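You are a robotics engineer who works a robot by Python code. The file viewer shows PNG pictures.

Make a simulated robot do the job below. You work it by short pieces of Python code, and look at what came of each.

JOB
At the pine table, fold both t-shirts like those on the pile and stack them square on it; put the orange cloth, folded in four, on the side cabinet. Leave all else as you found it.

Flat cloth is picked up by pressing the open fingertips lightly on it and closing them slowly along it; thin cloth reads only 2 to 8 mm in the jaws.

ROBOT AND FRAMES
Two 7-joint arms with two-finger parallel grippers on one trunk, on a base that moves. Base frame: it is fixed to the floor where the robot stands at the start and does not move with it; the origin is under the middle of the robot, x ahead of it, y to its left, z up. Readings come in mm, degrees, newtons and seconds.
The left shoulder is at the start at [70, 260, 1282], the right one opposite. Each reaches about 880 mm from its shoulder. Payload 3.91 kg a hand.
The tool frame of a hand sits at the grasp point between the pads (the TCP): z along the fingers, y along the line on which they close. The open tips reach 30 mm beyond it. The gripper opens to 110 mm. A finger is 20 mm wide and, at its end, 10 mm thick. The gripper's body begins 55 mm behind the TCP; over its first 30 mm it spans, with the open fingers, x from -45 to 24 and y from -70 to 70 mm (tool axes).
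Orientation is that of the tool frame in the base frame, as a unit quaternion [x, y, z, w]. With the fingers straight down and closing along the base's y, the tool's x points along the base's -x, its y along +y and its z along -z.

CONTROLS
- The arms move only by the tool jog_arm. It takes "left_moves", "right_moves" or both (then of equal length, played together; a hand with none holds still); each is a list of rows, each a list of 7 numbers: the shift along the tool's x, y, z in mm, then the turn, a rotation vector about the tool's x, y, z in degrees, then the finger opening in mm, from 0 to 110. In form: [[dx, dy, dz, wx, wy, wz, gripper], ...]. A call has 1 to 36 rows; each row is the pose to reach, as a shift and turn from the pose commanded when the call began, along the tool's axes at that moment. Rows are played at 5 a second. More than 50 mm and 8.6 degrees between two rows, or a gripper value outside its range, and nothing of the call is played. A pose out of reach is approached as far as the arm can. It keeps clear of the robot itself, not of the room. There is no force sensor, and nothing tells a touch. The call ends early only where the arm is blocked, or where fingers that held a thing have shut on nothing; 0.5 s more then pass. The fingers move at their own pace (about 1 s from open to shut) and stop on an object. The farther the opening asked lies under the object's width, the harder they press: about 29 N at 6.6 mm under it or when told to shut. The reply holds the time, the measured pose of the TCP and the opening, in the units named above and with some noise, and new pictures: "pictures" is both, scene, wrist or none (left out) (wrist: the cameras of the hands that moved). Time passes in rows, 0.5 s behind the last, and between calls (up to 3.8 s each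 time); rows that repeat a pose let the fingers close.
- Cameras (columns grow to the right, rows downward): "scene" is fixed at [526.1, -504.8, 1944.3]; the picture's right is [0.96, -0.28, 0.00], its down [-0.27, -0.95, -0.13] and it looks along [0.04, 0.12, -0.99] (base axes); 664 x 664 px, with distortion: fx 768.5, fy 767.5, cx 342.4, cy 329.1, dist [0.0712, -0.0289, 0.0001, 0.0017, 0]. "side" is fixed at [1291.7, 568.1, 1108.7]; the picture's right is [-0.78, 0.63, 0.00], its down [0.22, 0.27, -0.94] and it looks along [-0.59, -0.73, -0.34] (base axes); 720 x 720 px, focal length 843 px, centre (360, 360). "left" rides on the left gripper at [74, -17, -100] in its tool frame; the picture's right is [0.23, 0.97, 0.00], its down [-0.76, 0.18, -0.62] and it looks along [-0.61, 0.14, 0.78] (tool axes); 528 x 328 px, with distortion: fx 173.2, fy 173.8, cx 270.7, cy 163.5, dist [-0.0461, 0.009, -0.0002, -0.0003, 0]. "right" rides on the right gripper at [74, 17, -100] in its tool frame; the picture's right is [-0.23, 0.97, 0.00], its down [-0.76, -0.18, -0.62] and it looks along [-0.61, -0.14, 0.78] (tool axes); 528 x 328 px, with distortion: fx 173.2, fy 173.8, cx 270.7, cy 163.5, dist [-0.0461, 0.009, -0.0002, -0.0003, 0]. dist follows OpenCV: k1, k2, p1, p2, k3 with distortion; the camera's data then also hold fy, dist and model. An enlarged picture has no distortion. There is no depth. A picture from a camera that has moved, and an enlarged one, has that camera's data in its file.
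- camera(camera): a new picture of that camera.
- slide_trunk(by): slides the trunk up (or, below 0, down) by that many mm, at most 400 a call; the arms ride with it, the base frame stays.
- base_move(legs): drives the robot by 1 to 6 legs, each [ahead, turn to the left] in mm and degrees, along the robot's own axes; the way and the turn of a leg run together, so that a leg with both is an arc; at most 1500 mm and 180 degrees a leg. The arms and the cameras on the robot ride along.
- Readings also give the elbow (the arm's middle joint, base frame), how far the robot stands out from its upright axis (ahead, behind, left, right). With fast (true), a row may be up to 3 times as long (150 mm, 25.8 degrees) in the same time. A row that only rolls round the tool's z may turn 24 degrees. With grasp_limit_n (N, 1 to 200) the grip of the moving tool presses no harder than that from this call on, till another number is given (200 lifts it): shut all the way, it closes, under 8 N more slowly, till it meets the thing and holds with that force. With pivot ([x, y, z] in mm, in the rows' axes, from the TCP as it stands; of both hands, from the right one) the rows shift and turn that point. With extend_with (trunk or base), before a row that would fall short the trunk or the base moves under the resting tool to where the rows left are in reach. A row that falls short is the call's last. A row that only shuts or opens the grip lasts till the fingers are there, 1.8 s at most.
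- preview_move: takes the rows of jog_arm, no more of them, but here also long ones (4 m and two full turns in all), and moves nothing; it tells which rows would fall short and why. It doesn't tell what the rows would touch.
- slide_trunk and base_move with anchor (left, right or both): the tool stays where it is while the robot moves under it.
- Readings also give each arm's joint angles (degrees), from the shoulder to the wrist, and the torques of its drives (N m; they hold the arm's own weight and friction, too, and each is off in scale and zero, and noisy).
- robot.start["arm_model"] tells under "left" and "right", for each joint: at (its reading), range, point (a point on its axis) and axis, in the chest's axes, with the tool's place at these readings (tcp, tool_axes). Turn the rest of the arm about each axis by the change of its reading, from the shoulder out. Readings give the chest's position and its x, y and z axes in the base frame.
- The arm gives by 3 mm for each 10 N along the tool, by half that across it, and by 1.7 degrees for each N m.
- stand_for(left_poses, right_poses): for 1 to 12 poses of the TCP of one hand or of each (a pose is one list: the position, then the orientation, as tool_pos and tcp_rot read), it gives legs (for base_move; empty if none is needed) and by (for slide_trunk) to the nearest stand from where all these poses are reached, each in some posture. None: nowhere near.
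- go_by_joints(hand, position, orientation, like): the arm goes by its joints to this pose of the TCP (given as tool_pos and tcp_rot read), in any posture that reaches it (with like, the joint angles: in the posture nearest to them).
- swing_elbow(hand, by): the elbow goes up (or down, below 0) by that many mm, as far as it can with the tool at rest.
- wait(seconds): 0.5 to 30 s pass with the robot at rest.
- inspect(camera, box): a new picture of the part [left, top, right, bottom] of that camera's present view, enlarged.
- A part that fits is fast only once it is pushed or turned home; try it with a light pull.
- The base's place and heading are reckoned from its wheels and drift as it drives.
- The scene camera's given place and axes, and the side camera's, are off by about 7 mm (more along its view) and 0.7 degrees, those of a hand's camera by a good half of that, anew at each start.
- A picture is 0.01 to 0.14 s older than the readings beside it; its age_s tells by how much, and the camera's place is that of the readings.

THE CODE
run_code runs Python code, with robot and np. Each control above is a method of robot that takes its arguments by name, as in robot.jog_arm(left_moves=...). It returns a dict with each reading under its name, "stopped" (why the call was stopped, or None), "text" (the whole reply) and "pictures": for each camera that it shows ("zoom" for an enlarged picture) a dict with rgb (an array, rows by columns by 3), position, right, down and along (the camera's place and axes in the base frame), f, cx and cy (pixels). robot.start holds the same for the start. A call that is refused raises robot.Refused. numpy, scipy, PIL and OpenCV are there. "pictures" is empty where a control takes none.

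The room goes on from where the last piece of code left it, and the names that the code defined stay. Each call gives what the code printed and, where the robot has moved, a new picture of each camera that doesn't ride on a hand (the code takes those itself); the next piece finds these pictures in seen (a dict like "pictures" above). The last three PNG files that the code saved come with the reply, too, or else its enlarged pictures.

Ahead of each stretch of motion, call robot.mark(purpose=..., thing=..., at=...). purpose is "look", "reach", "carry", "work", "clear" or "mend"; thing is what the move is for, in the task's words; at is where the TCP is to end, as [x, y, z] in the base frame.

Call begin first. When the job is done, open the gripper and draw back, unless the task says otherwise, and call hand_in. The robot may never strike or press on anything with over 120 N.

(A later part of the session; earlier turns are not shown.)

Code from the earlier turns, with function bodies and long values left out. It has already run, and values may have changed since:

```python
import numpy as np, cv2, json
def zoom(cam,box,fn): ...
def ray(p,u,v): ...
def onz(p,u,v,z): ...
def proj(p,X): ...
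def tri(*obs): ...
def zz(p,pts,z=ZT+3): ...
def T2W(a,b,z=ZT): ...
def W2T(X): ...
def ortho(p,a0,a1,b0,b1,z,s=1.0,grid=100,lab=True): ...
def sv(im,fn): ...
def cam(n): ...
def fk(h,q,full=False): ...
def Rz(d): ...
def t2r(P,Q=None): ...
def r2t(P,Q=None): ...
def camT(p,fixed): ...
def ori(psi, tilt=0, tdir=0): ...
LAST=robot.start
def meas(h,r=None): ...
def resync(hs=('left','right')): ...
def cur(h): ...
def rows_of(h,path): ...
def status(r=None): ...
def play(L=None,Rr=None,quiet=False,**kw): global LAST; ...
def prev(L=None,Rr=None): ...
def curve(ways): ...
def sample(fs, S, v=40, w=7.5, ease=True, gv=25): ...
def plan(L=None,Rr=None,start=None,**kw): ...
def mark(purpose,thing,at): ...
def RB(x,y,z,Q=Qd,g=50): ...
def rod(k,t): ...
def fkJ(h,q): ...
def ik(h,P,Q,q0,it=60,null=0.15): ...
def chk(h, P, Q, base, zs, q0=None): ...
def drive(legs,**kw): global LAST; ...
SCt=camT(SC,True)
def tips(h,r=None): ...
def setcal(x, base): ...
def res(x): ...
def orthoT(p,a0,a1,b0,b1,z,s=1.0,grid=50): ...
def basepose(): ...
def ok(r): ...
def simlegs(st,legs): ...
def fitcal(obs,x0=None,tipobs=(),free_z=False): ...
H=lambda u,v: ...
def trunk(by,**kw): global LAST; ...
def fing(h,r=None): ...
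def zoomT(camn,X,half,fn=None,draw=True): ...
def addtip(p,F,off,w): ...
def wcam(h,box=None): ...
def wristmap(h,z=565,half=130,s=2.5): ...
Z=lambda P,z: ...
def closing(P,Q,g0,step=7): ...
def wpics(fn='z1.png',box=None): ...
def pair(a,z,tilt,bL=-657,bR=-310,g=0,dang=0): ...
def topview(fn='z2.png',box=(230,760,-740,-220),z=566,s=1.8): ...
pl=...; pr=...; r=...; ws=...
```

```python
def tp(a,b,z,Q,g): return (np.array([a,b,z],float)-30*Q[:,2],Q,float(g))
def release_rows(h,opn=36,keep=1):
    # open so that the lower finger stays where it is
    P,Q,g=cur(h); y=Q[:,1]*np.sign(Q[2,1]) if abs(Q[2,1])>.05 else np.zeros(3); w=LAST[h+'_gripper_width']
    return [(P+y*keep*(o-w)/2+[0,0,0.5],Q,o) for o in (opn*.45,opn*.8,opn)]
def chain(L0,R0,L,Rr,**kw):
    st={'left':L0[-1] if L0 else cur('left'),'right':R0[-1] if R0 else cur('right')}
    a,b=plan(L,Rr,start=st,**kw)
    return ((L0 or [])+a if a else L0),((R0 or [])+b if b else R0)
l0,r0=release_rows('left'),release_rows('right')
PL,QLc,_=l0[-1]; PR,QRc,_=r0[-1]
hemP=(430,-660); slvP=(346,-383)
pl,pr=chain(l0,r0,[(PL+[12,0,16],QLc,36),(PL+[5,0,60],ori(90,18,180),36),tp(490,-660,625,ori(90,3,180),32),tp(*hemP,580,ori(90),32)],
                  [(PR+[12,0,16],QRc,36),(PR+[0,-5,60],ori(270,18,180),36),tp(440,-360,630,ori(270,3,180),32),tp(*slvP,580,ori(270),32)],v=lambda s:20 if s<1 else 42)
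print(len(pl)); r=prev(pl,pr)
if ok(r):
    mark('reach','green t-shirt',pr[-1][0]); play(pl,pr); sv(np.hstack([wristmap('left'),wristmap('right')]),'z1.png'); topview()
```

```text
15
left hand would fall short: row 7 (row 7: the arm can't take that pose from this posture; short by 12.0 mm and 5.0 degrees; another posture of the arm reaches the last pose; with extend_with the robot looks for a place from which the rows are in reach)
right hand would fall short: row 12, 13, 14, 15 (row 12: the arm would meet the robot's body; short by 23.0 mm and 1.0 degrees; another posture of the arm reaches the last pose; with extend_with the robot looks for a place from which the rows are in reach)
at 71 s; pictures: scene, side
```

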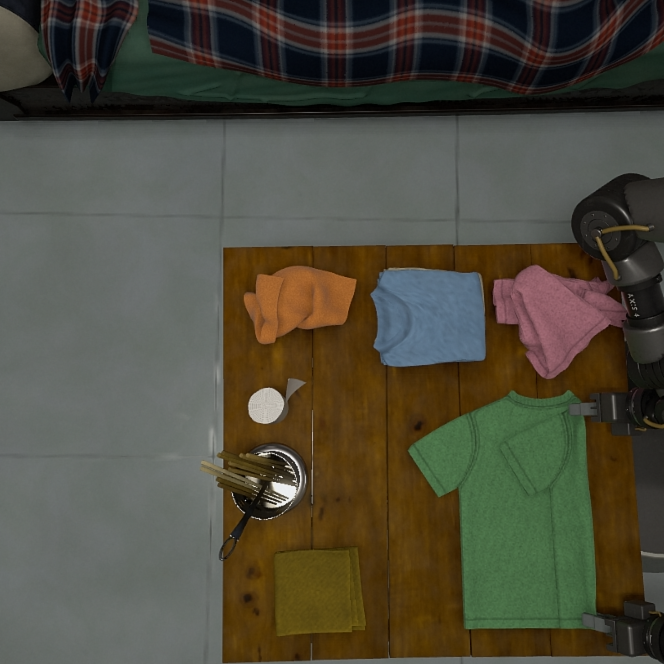

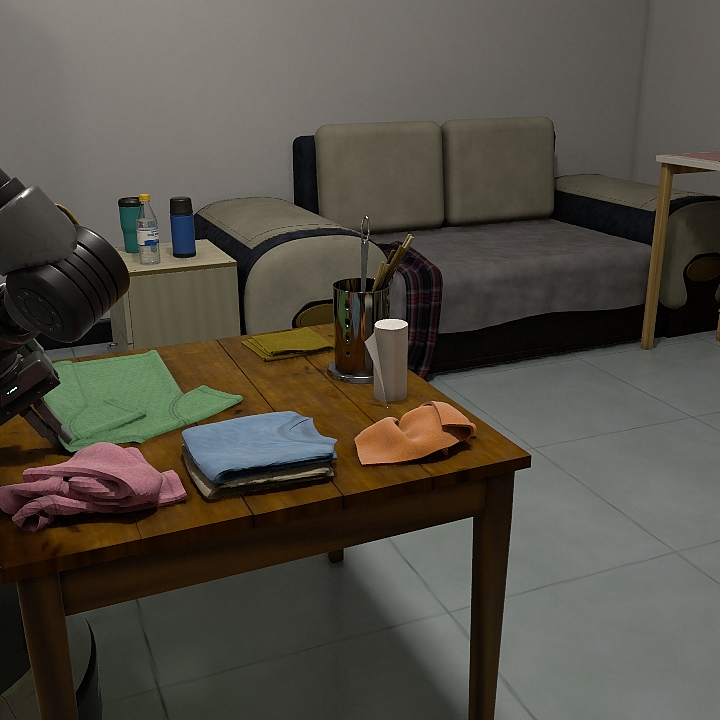

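```python
def pv(L=None,Rr=None):
    n=max(len(L or []),len(Rr or []))
    paths={h:(list(p)+[p[-1]]*(n-len(p))) for h,p in (('left',L),('right',Rr)) if p}
    idx=np.unique(np.round(np.linspace(0,n-1,min(n,36))).astype(int))
    t=robot.preview_move(**{h+'_moves':rows_of(h,[p[i] for i in idx]) for h,p in paths.items()})['text']
    return t.replace('; with extend_with the robot looks for a place from which the rows are in reach','')
for mid,midQ,endQ in [((440,-300,640),ori(270,3,180),ori(270)),((400,-280,640),ori(270,0,180),ori(270)),((440,-360,630),ori(270,10,270),ori(270,10,270)),((440,-360,630),ori(250),ori(240)),((440,-360,630),ori(285),ori(302)),((420,-330,640),ori(270,20,180),ori(270))]:
    _,pr=chain(None,r0,None,[(PR+[12,0,16],QRc,36),(PR+[0,-5,60],ori(270,18,180),36),tp(*mid,midQ,32),tp(*slvP,580,endQ,32)],v=lambda s:20 if s<1 else 42)
    print(mid,len(pr),pv(None,pr))
for w2 in [(PL+[-5,0,60],ori(90,25,180),36),(PL+[-10,0,55],ori(90,30,180),36),(PL+[5,-15,60],ori(90,18,180),36)]:
    pl,_=chain(l0,None,[(PL+[12,0,16],QLc,36),w2,tp(490,-660,625,ori(90,8,180),32),tp(*hemP,580,ori(90),32)],None,v=lambda s:20 if s<1 else 42)
    print(len(pl),pv(pl))
```

```text
(440, -300, 640) 15 right hand would fall short: row 13, 14, 15 (row 13: the arm would meet the robot's body; short by 38.0 mm and 1.0 degrees; another posture of the arm reaches the last pose)
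(400, -280, 640) 16 right hand would fall short: row 15 (row 15: the arm would meet the robot's body; short by 41.0 mm and 0.0 degrees; another posture of the arm reaches the last pose)
(440, -360, 630) 15 right hand would fall short: row 11, 12, 13, 14, 15 (row 11: the arm would meet the robot's body; short by 28.0 mm and 2.0 degrees; another posture of the arm reaches the last pose)
(440, -360, 630) 15 right hand would fall short: row 12, 13, 14, 15 (row 12: the arm would meet the robot's body; short by 33.0 mm and 3.0 degrees; another posture of the arm reaches the last pose)
(440, -360, 630) 15 right hand would fall short: row 12, 13, 14, 15 (row 12: the arm would meet the robot's body; short by 39.0 mm and 5.0 degrees; another posture of the arm reaches the last pose)
(420, -330, 640) 15 every row is in reach
12 every row is in reach
12 every row is in reach
13 left hand would fall short: row 7 (row 7: the arm can't take that pose from this posture; short by 14.0 mm and 5.0 degrees; another posture of the arm reaches the last pose)
at 71 s; pictures: scene, side
```

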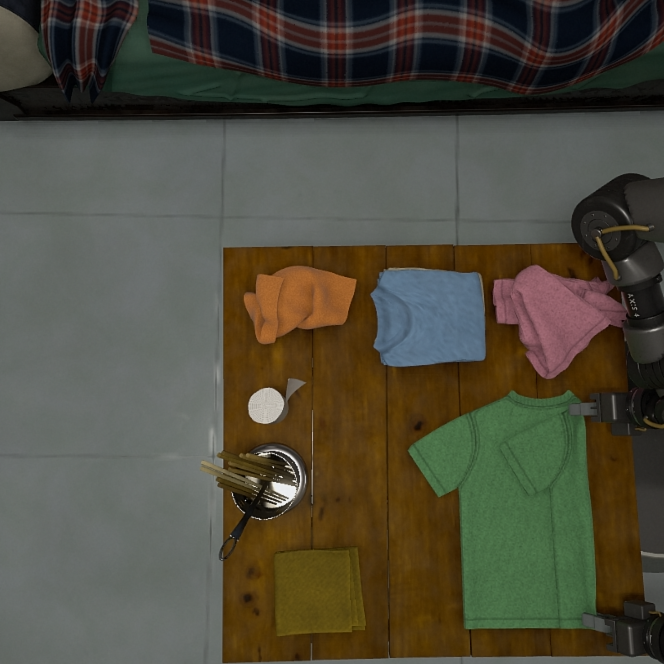

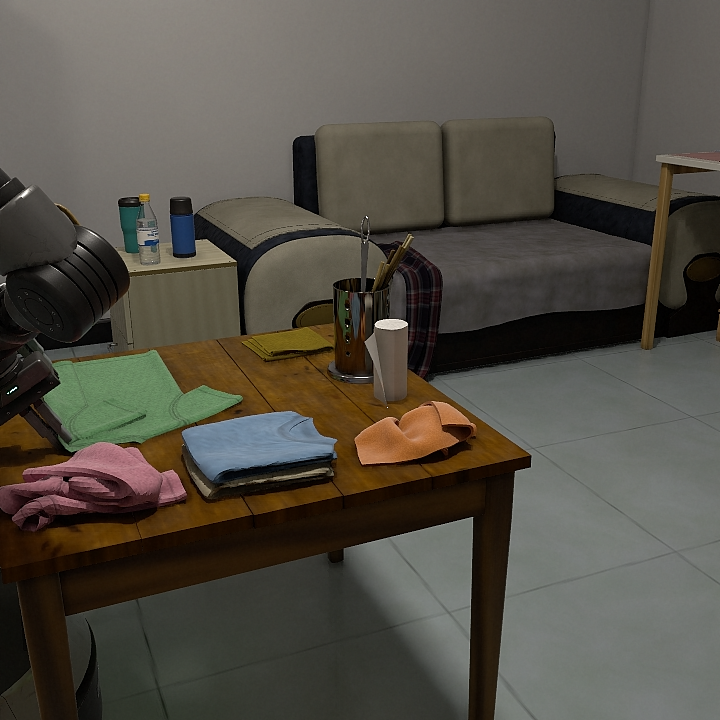

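```python
pl,pr=chain(l0,r0,[(PL+[12,0,16],QLc,36),(PL+[-5,0,60],ori(90,25,180),36),tp(490,-660,625,ori(90,8,180),32),tp(*hemP,580,ori(90),32)],
                  [(PR+[12,0,16],QRc,36),(PR+[0,-5,60],ori(270,18,180),36),tp(420,-330,640,ori(270,20,180),32),tp(*slvP,580,ori(270),32)],v=lambda s:20 if s<1 else 42)
def arcfold(a0,b0,a1,b1,h,psi,tilt,tdir,z0=566,z1=570,g=0):
    out=[]
    for t,hh,tt in ((.12,.55,0.05),(.5,1,.45),(.85,.62,.85),(1,0,1)):
        out.append(tp(a0+(a1-a0)*t,b0+(b1-b0)*t,z0+(z1-z0)*t+h*hh,ori(psi,tilt*tt,tdir),g))
    return out
l1=pl+[tp(*hemP,563,ori(90),32),tp(443,-660,563,ori(90),0)]; r1=pr+[tp(*slvP,563,ori(270),32),tp(359,-383,563,ori(270),0)]
l2,r2=chain(l1,r1,arcfold(443,-660,510,-660,28,90,20,180,z1=571),arcfold(359,-383,592,-383,85,270,20,180,z1=574),v=30)
print(len(l2),pv(l2,r2))
if 'every row' in pv(pl,pr):
    mark('reach','green t-shirt',pr[-1][0]); play(pl,pr); sv(np.hstack([wristmap('left'),wristmap('right')]),'z1.png'); topview()
```

```text
29 every row is in reach
left tcp [ 429.9 -660.4  609.1] err [-0.1 -0.4 -0.9] ang 0.4 w 33.1 q [45, 35, -73, 79, -70, -32, 32] elb [ 584. -827.  948.]
right tcp [ 345.9 -382.8  608.7] err [-0.1  0.2 -1.3] ang 0.4 w 33.5 q [37, -14, -27, 39, -25, -76, -36] elb [ 585. -221.  898.]
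t 77.5 chest [ 893. -377. 1173.] stopped None
at 77 s; pictures: scene, side, z1.png, z2.png
```

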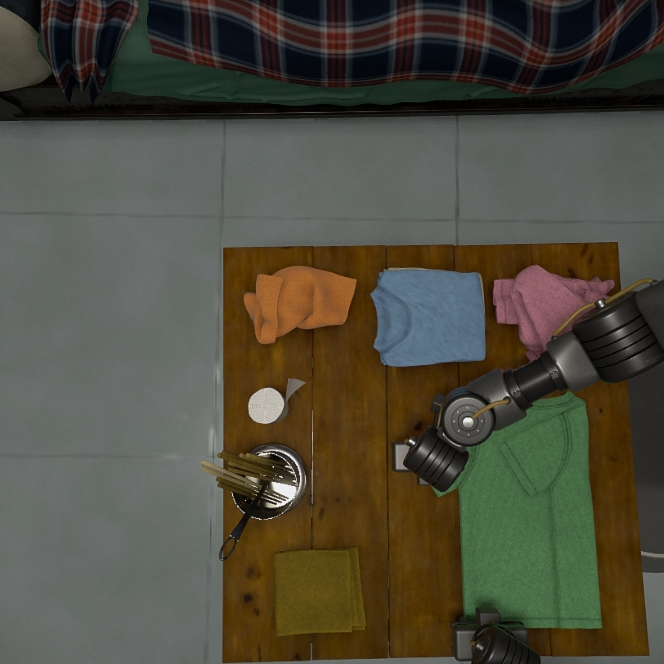

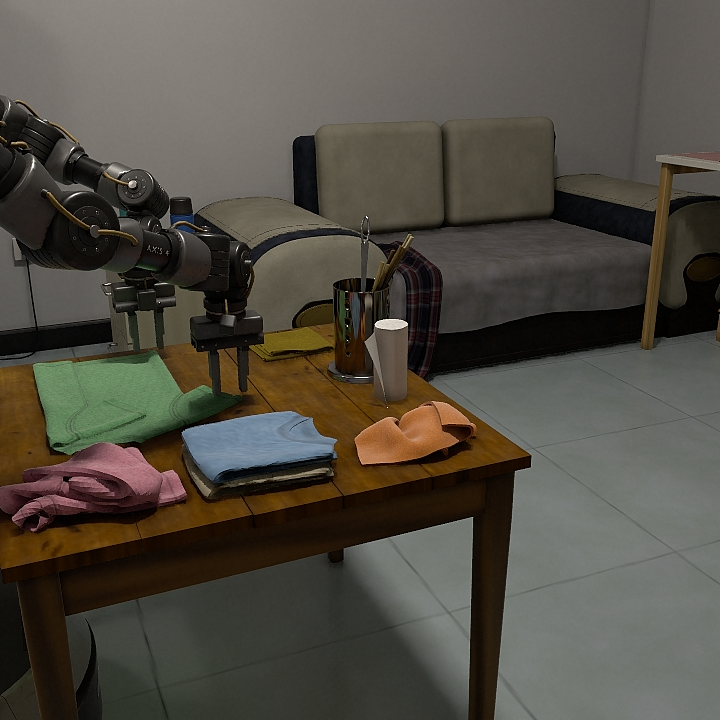

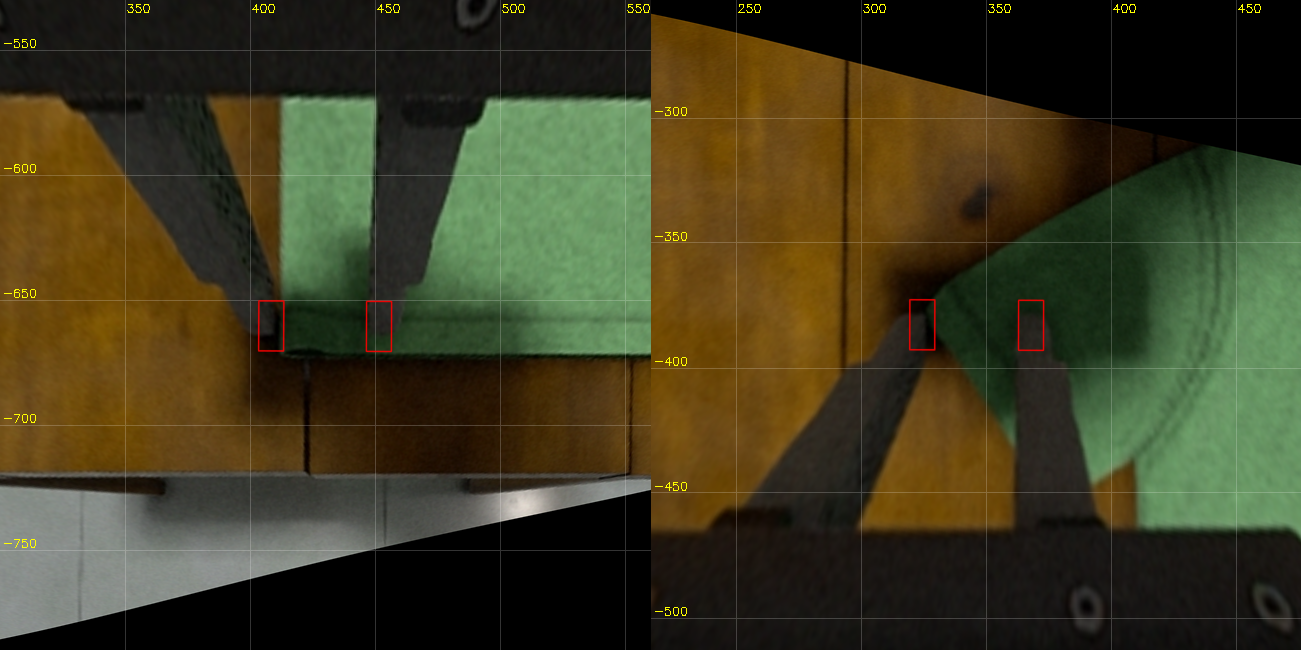

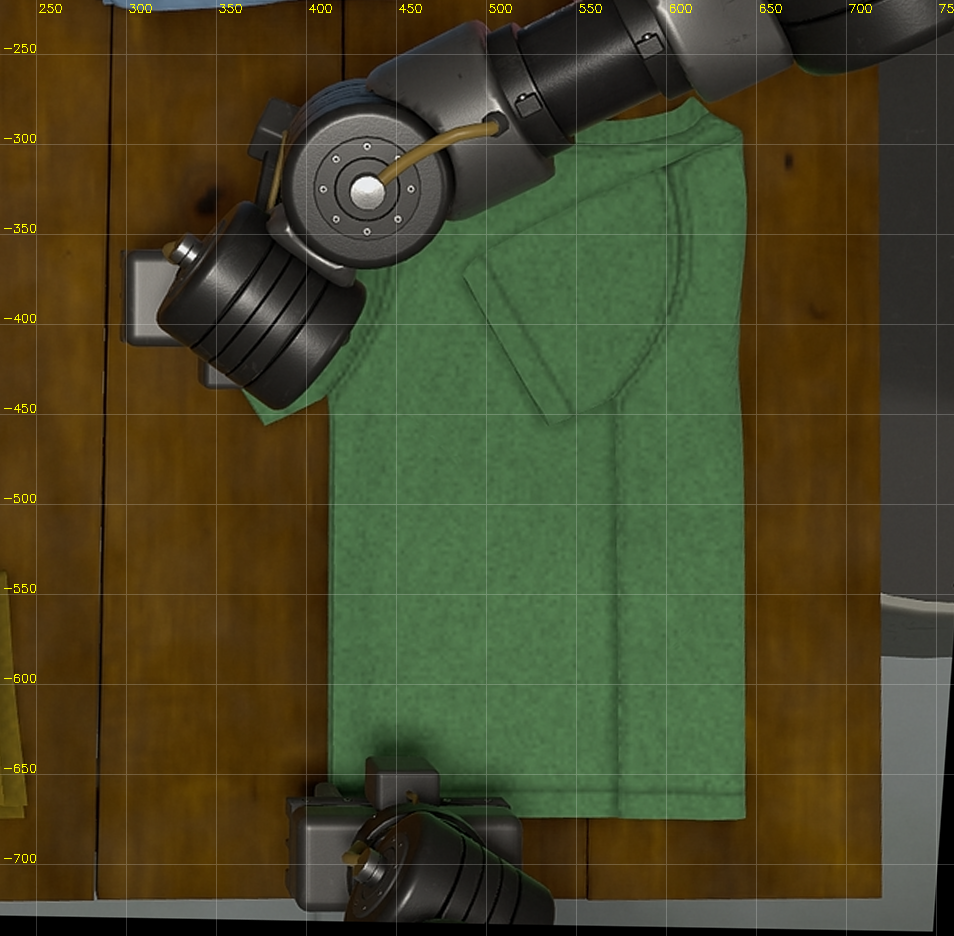

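```python
def pinch(c,Q,g0,fix=None,z=563,n=5,w=4.7,hover=(572,566)):
    # descend with the tips at c, then close; fix = unit direction toward the finger that is to stay in place
    c=np.array([c[0],c[1]],float); f=np.zeros(2) if fix is None else np.array(fix,float)
    out=[tp(*c,zz,Q,g0) for zz in (*hover,z)]
    for k in range(1,n+1):
        g=g0+(12-g0)*k/n; out.append(tp(*(c+f*(g0-g)/2),z-0.05*(k%2),Q,g))
    e=c+f*(g0-w)/2; out+=[tp(*e,z,Q,0),tp(*e,z,Q,0),tp(*e,z,Q,0)]
    return out
mark('work','green t-shirt',tp(361,-383,563,ori(270),0)[0])
play(pinch((431,-658),ori(90),32,(1,0),n=4),pinch((347,-383),ori(270),32,(1,0),n=4))
wpics('z1.png',[160,60,380,197])
```

```text
left tcp [ 442.7 -657.7  595.1] err [-1.9  0.3  2.1] ang 0.4 w 2.7 q [43, 35, -73, 79, -67, -34, 32] elb [ 591. -827.  939.]
right tcp [ 359.4 -383.4  594.7] err [-1.2 -0.4  1.7] ang 0.3 w 3.1 q [35, -14, -29, 40, -24, -75, -35] elb [ 595. -218.  889.]
t 79.5 chest [ 894. -376. 1174.] stopped None
at 80 s; pictures: scene, side, z1.png
```

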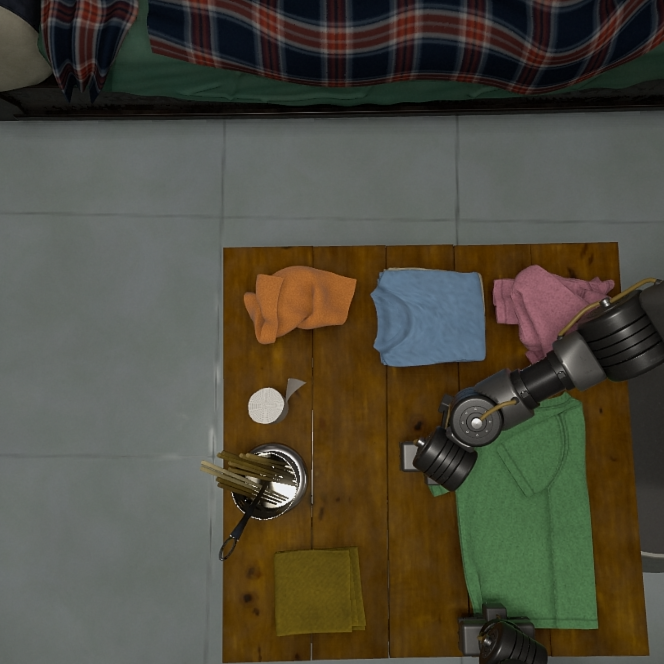

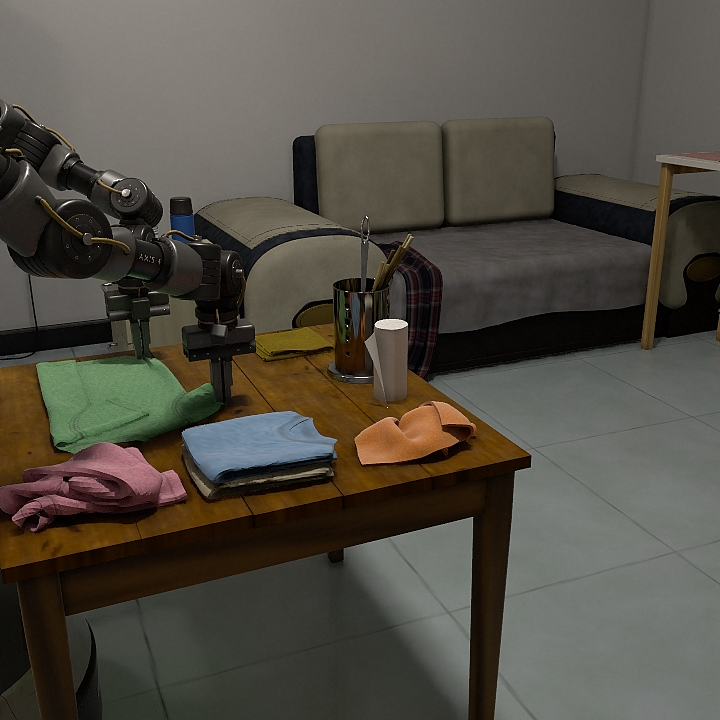

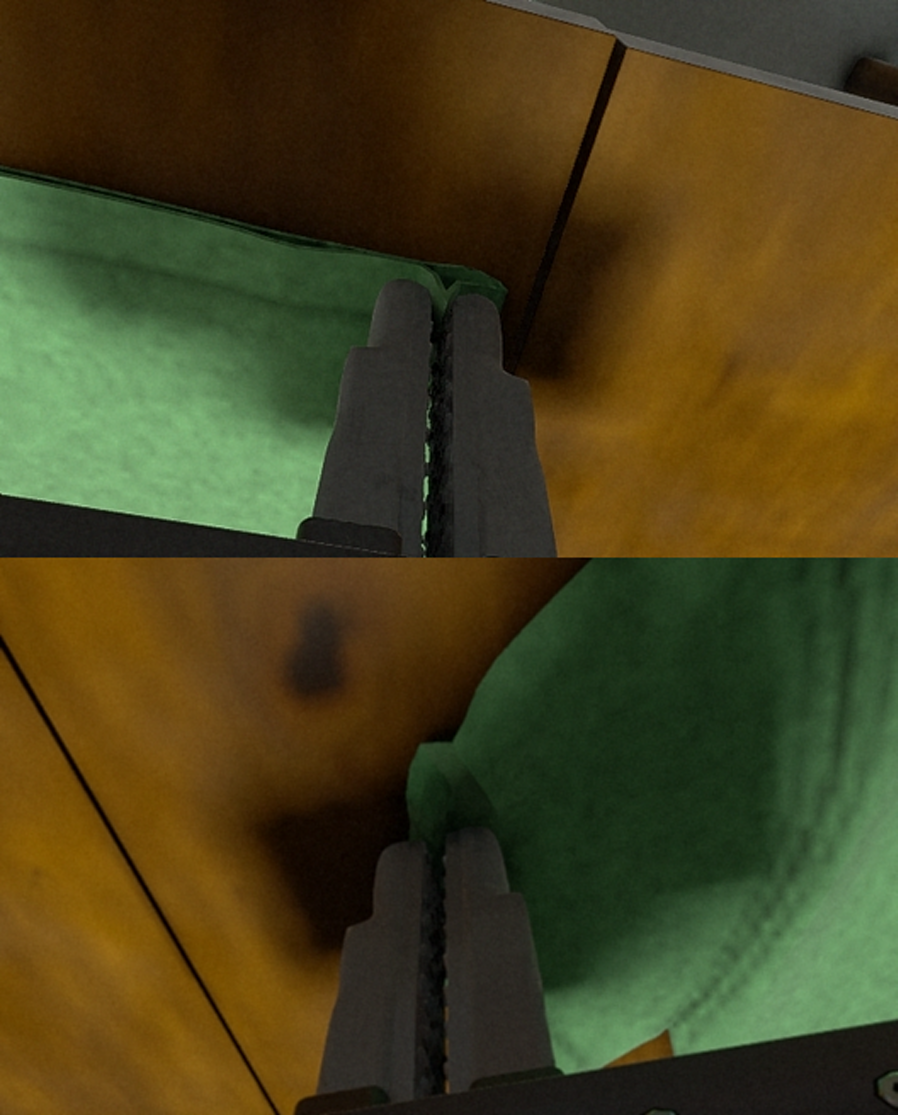

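```python
pl,pr=plan(arcfold(444,-658,517,-659,34,90,20,180,z1=572),arcfold(360,-383,583,-383,85,270,20,180,z1=575),v=28)
print(len(pl)); t=pv(pl,pr); print(t)
if 'every row' in t:
    mark('work','green t-shirt',pr[-1][0]); play(pl,pr); wpics('z1.png',[130,40,410,214]); topview()
```

```text
13
every row is in reach
left tcp [ 526.9 -659.8  599.3] err [-0.3 -0.8 -0.9] ang 0.1 w 2.7 q [27, 49, -79, 107, -29, -57, 17] elb [ 692. -900.  933.]
right tcp [ 593.3 -383.6  602.1] err [ 0.  -0.6 -1.1] ang 0.2 w 2.3 q [53, -10, -122, 90, -73, -56, 108] elb [ 540. -203.  937.]
t 83.6 chest [ 893. -377. 1173.] stopped None
at 84 s; pictures: scene, side, z1.png, z2.png
```

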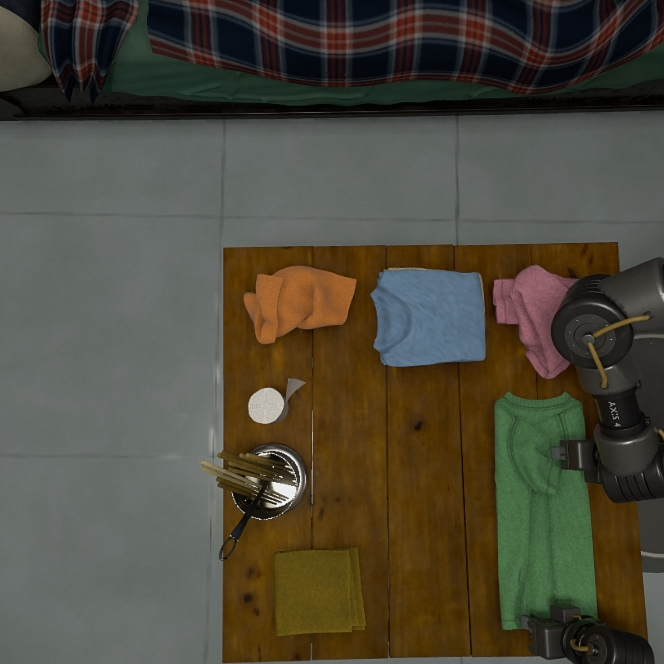

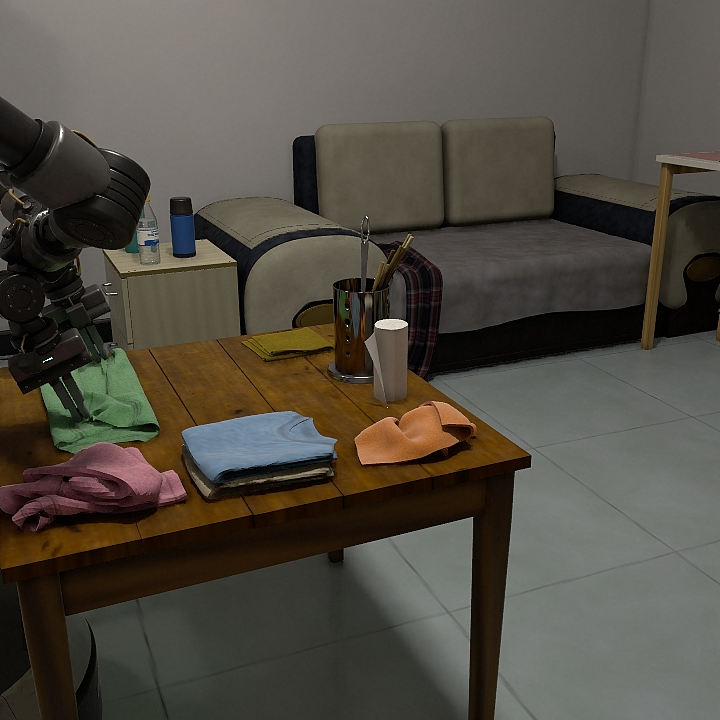

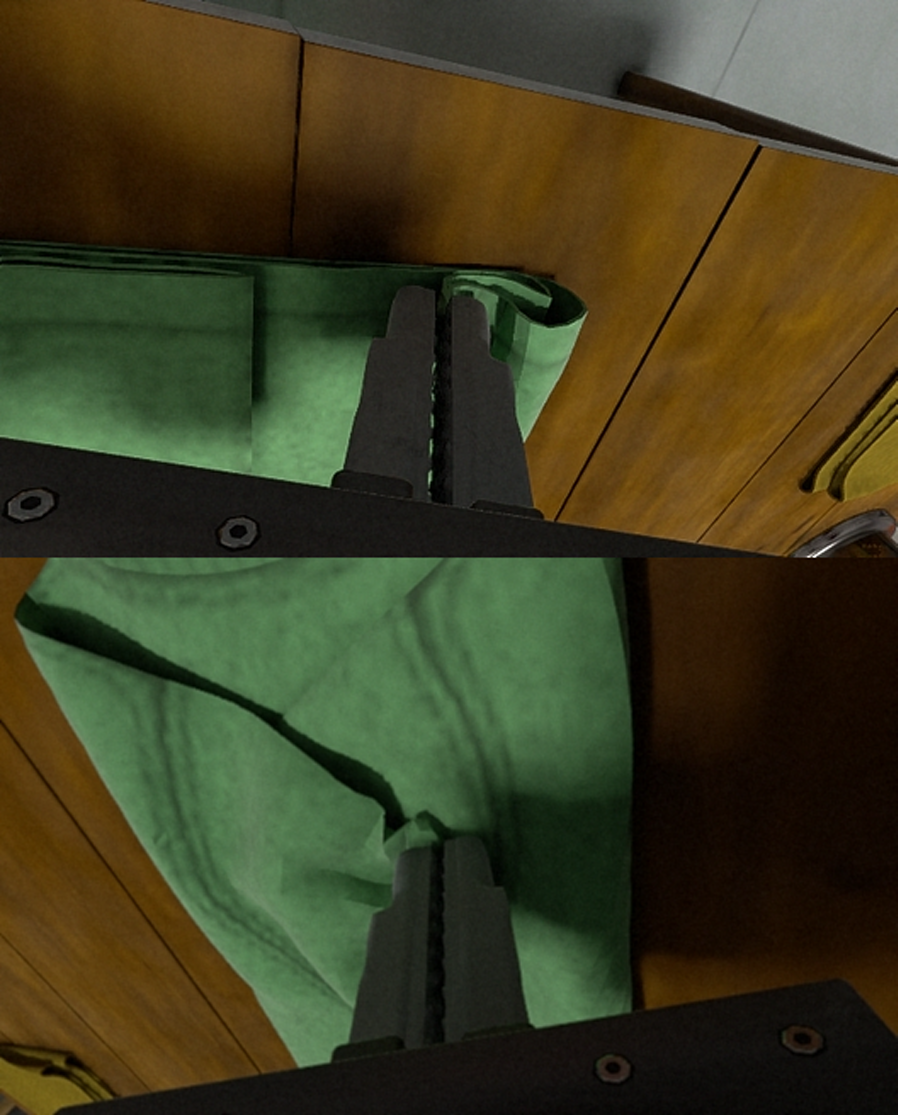

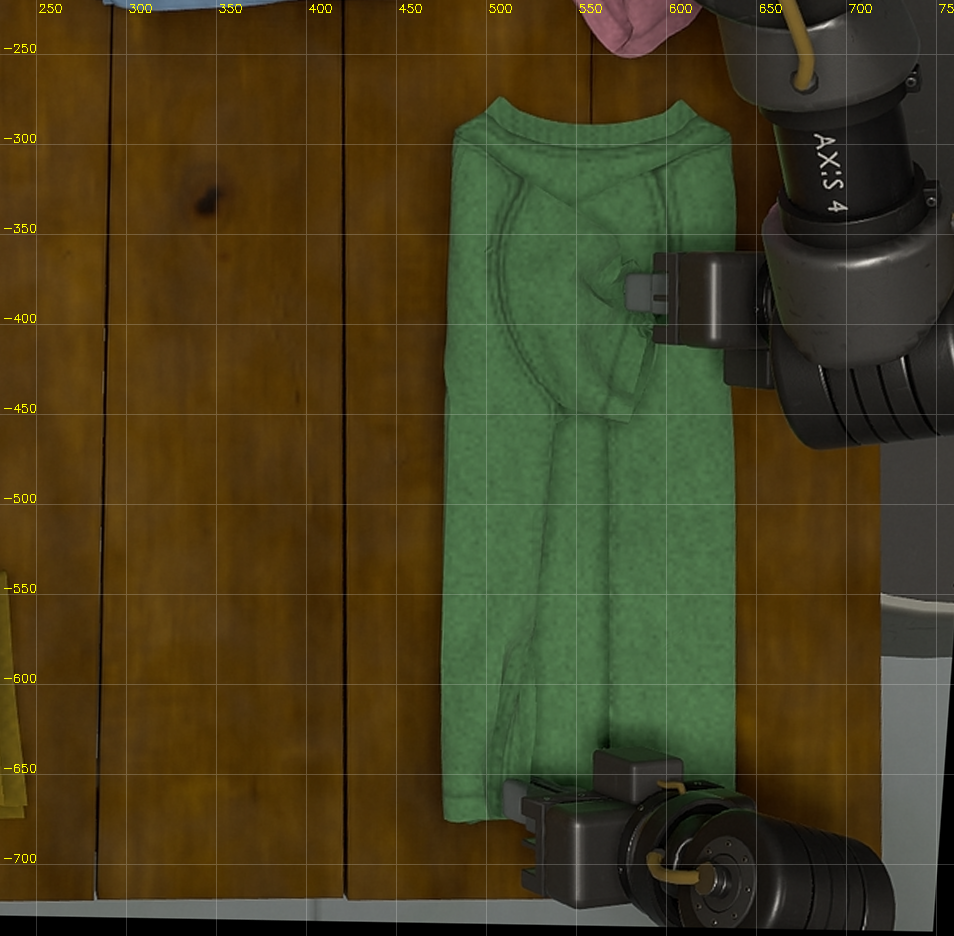

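```python
def tipof(h): P,Q,g=cur(h); return P+30*Q[:,2]
tl,tr_=tipof('left'),tipof('right')
WL=[tp(tl[0]+13,tl[1],575,ori(90,4,180),28),tp(tl[0]+40,tl[1],580,ori(90),32),tp(565,-625,612,ori(90),70),tp(557,-590,590,ori(90),100)]
WR=[tp(tr_[0]+13,tr_[1],579,ori(270,4,180),28),tp(tr_[0]+42,tr_[1],584,ori(270),32),tp(595,-372,615,ori(270),70),tp(557,-365,592,ori(270),100)]
pl,pr=plan(WL,WR,v=lambda s:14 if s<2 else 30,gv=22)
C0=np.array([557,-474.]); C1=np.array([490,-378.])
def slide(t,z=(566,568)):
    th=-90*t; c=np.array([C0[0]+(C1[0]-C0[0])*min(1,t*1.25),C0[1]-14*np.sin(np.pi*min(1,t/0.6))+(C1[1]-C0[1])*max(0,(t-0.45)/0.55)**1.6])
    M=Rz(th)[:2,:2]
    return tp(*(c+M@[0,-116]),z[0],ori(90+th),100),tp(*(c+M@[0,109]),z[1],ori(270+th),100)
sl=[slide(t) for t in np.linspace(0,1,15)]
print(len(pl),pv(pl,pr)); print(pv(pl+[s[0] for s in sl],pr+[s[1] for s in sl]))
```

```text
9 every row is in reach
every row is in reach
at 84 s; pictures: scene, side
```

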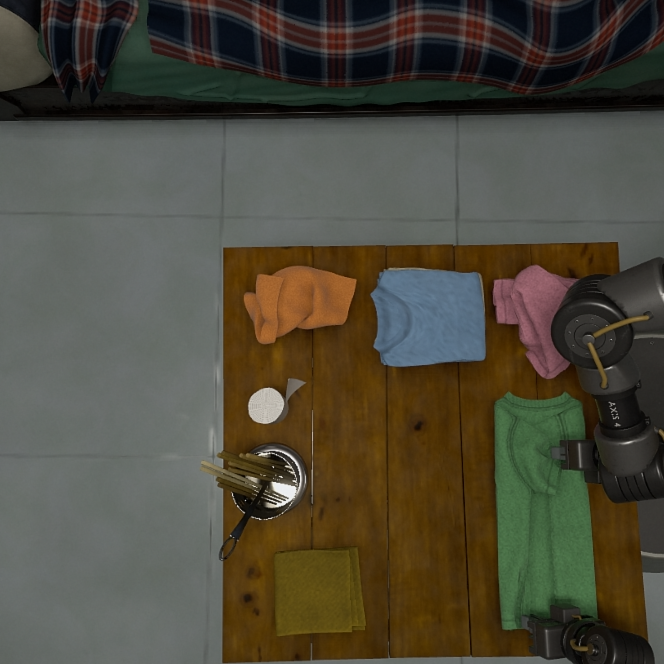

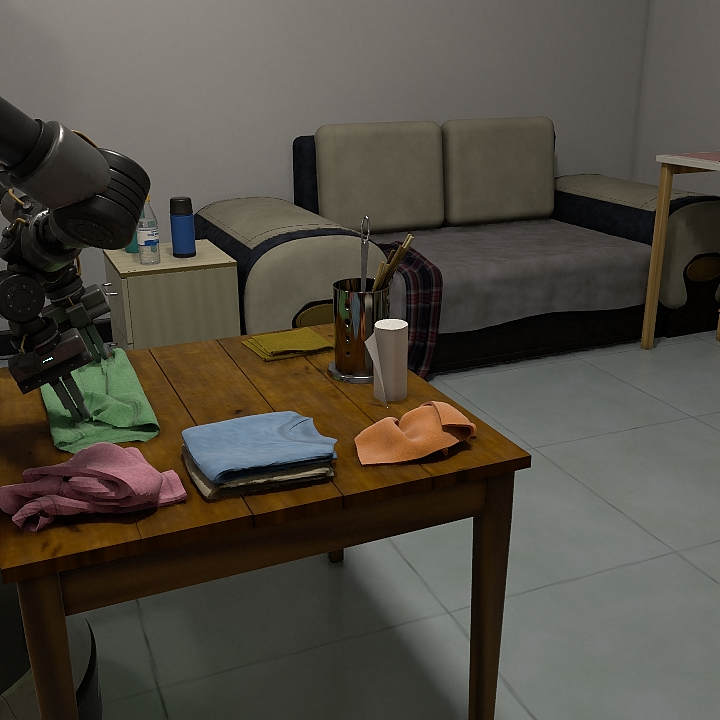

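```python
mark('reach','green t-shirt',pr[-1][0]); play(pl,pr); wpics('z1.png'); topview(); zoomT('side',(557,-480,570),100,'z3.png',draw=False);
```

```text
left tcp [ 557.2 -590.2  619.1] err [ 0.2 -0.2 -0.9] ang 0.2 w 100.2 q [46, 34, -91, 105, -72, -41, 65] elb [ 583. -821.  943.]
right tcp [ 557.3 -365.1  620.8] err [ 0.3 -0.1 -1.2] ang 0.3 w 99.8 q [61, -2, -115, 88, -65, -28, 90] elb [ 501. -154.  979.]
t 86.2 chest [ 894. -377. 1173.] stopped None
at 86 s; pictures: scene, side, z1.png, z2.png, z3.png
```

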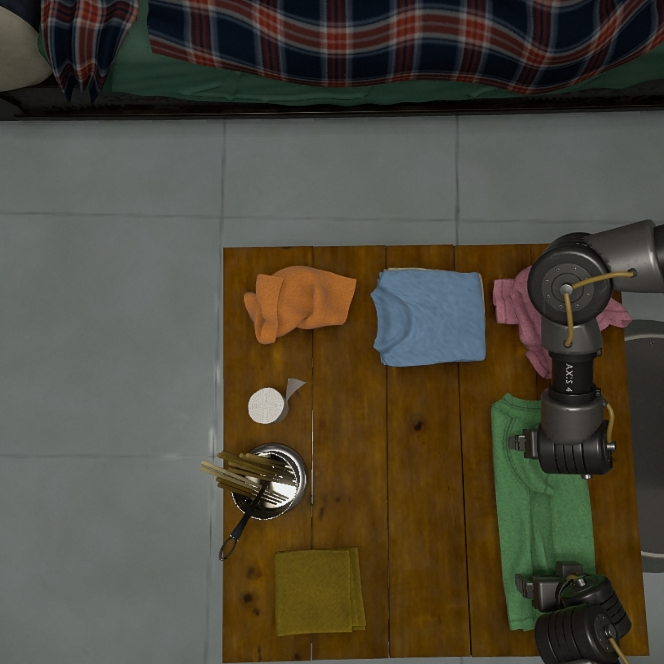

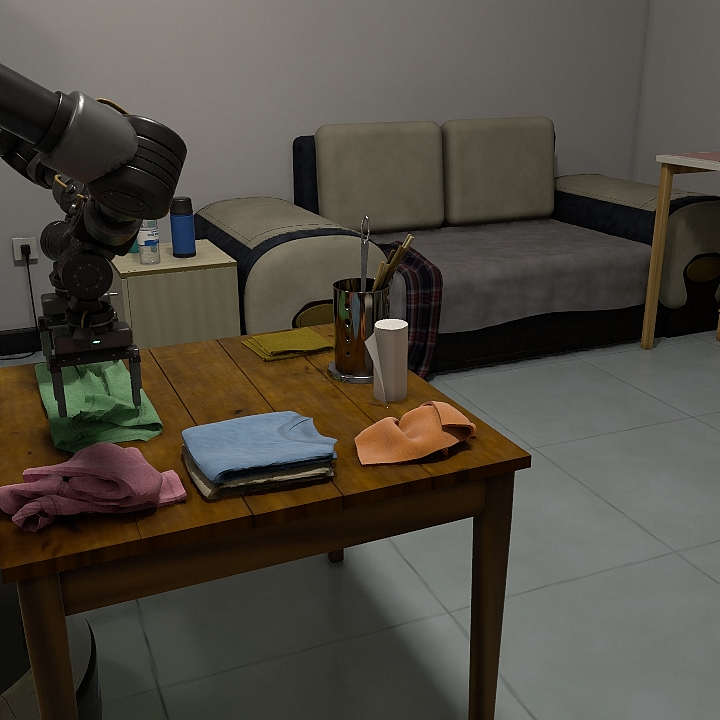

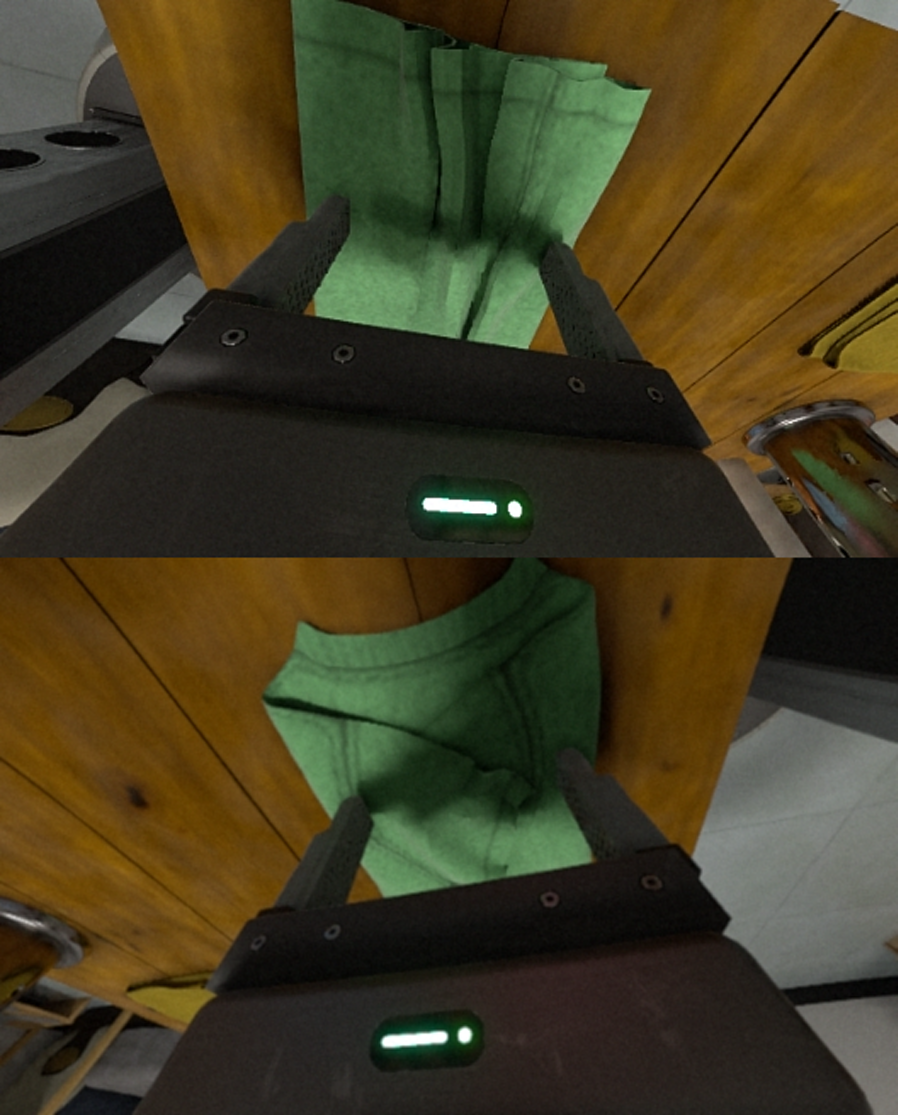

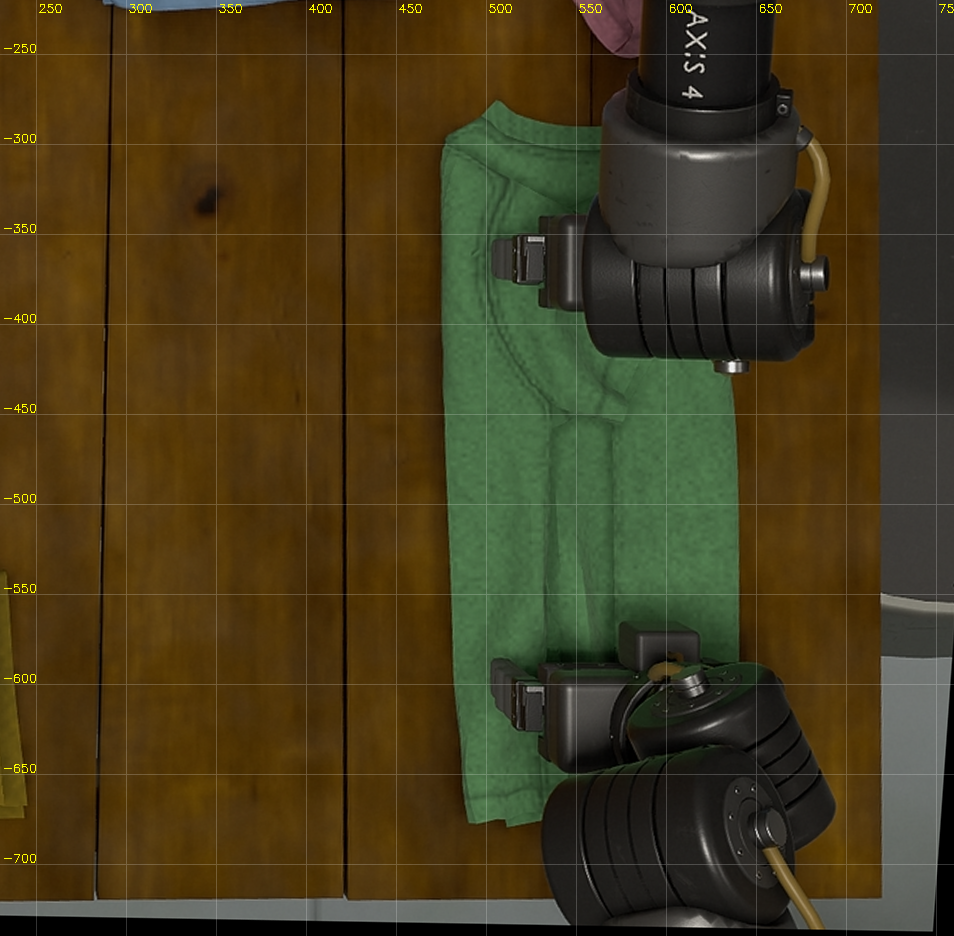

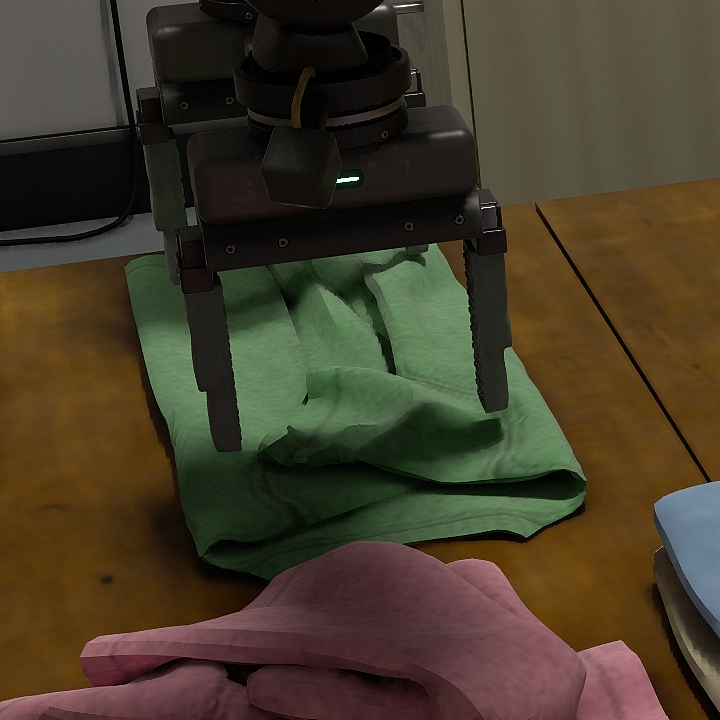

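```python
p=wcam('left',[150,0,400,155]); sv(cv2.resize(p['rgb'],None,fx=2,fy=2,interpolation=cv2.INTER_CUBIC),'z1.png')
p2=wcam('right',[130,0,400,200]); sv(cv2.resize(p2['rgb'],None,fx=2,fy=2,interpolation=cv2.INTER_CUBIC),'z2.png')
sv(orthoT(p,450,670,-700,-540,568,4,20),'z3.png')
```

```text
at 86 s; pictures: z1.png, z2.png, z3.png
```

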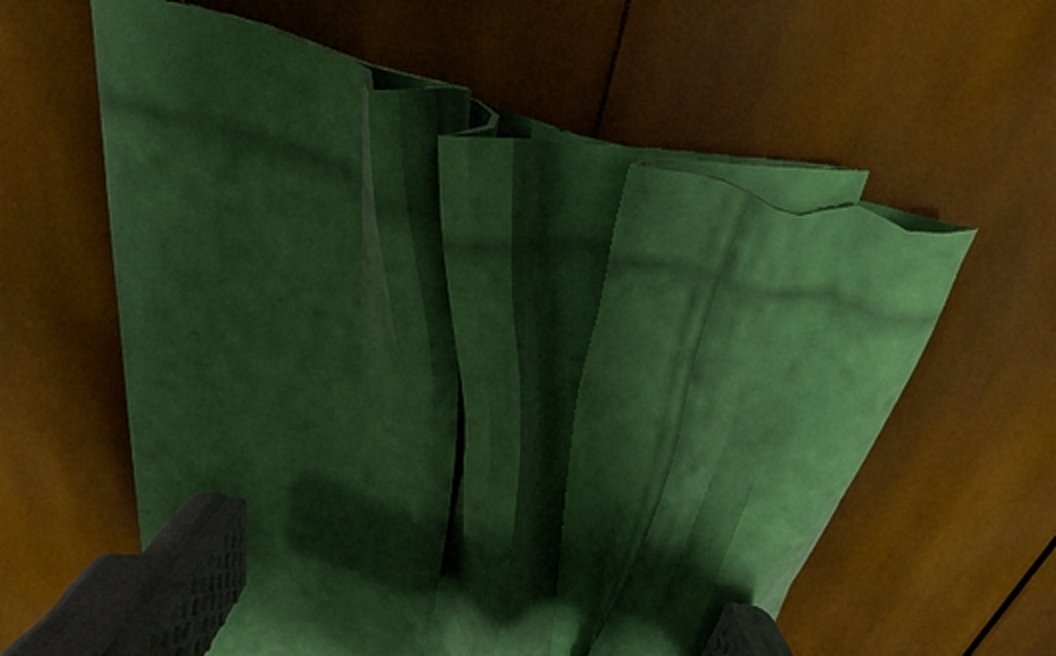

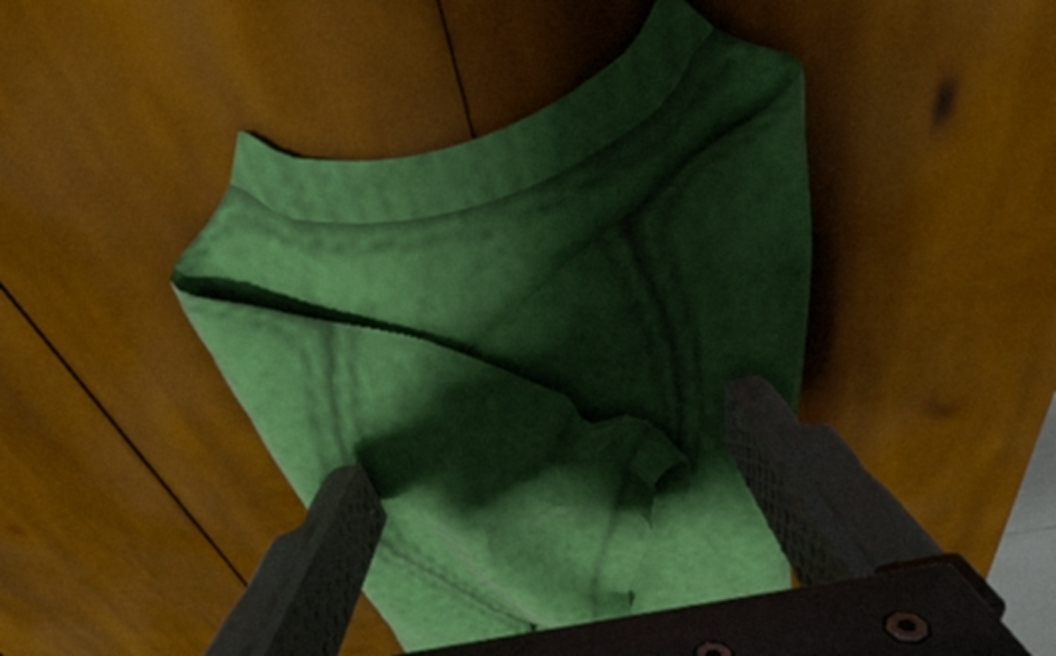

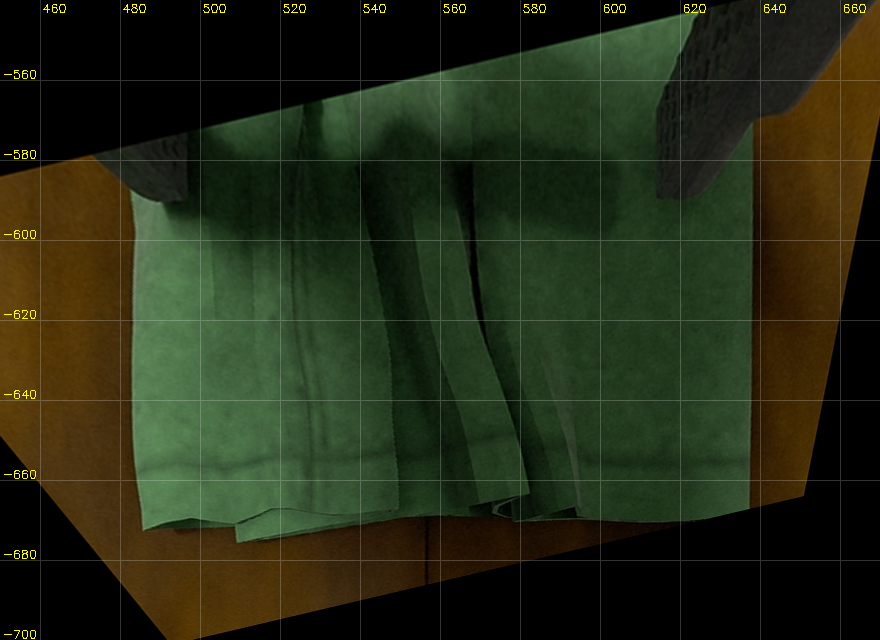

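```python
C0=np.array([556.5,-474.]); C1=np.array([492,-378.])
oL=np.array([3.5,-158]); oR=np.array([-1.5,129])
def slide(t,z=(565,565),gl=106,gr=100):
    th=-91*t; c=np.array([C0[0]+(C1[0]-C0[0])*min(1,t*1.25),C0[1]-14*np.sin(np.pi*min(1,t/0.6))+(C1[1]-C0[1])*max(0,(t-0.45)/0.55)**1.6])
    M=Rz(th)[:2,:2]
    return tp(*(c+M@oL),z[0],ori(90+th),gl),tp(*(c+M@oR),z[1],ori(270+th),gr)
pL=C0+oL; pR=C0+oR
l0=[tp(559,-612,590,ori(90),95),tp(*pL,582,ori(90),92),tp(*pL,572,ori(90),92),tp(*pL,565,ori(90),92),tp(*pL,564.9,ori(90),92),tp(*pL,565,ori(90),97),tp(*pL,564.9,ori(90),102),tp(*pL,565,ori(90),106)]
r0=[tp(556,-355,590,ori(270),100),tp(*pR,582,ori(270),100),tp(*pR,572,ori(270),100),tp(*pR,565,ori(270),100)]+[tp(*pR,565,ori(270),100)]*4
a,b=sample([lambda s:slide(s)[0],lambda s:slide(s)[1]],1,v=24,w=6)
print(len(a)); t=pv(l0+a,r0+b); print(t)
if 'every row' in t:
    mark('work','green t-shirt',r0[-1][0]); play(l0,r0); wpics('z1.png',[130,40,410,214])
```

```text
19
every row is in reach
left tcp [ 559.6 -632.2  596.7] err [-0.4 -0.2  1.7] ang 0.2 w 106.1 q [43, 40, -90, 102, -63, -40, 52] elb [ 609. -854.  946.]
right tcp [ 555.  -345.1  596.5] err [-0.  -0.1  1.5] ang 0.3 w 99.8 q [59, 1, -116, 86, -61, -29, 85] elb [ 506. -137.  966.]
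t 88.0 chest [ 894. -376. 1173.] stopped None
at 88 s; pictures: scene, side, z1.png
```

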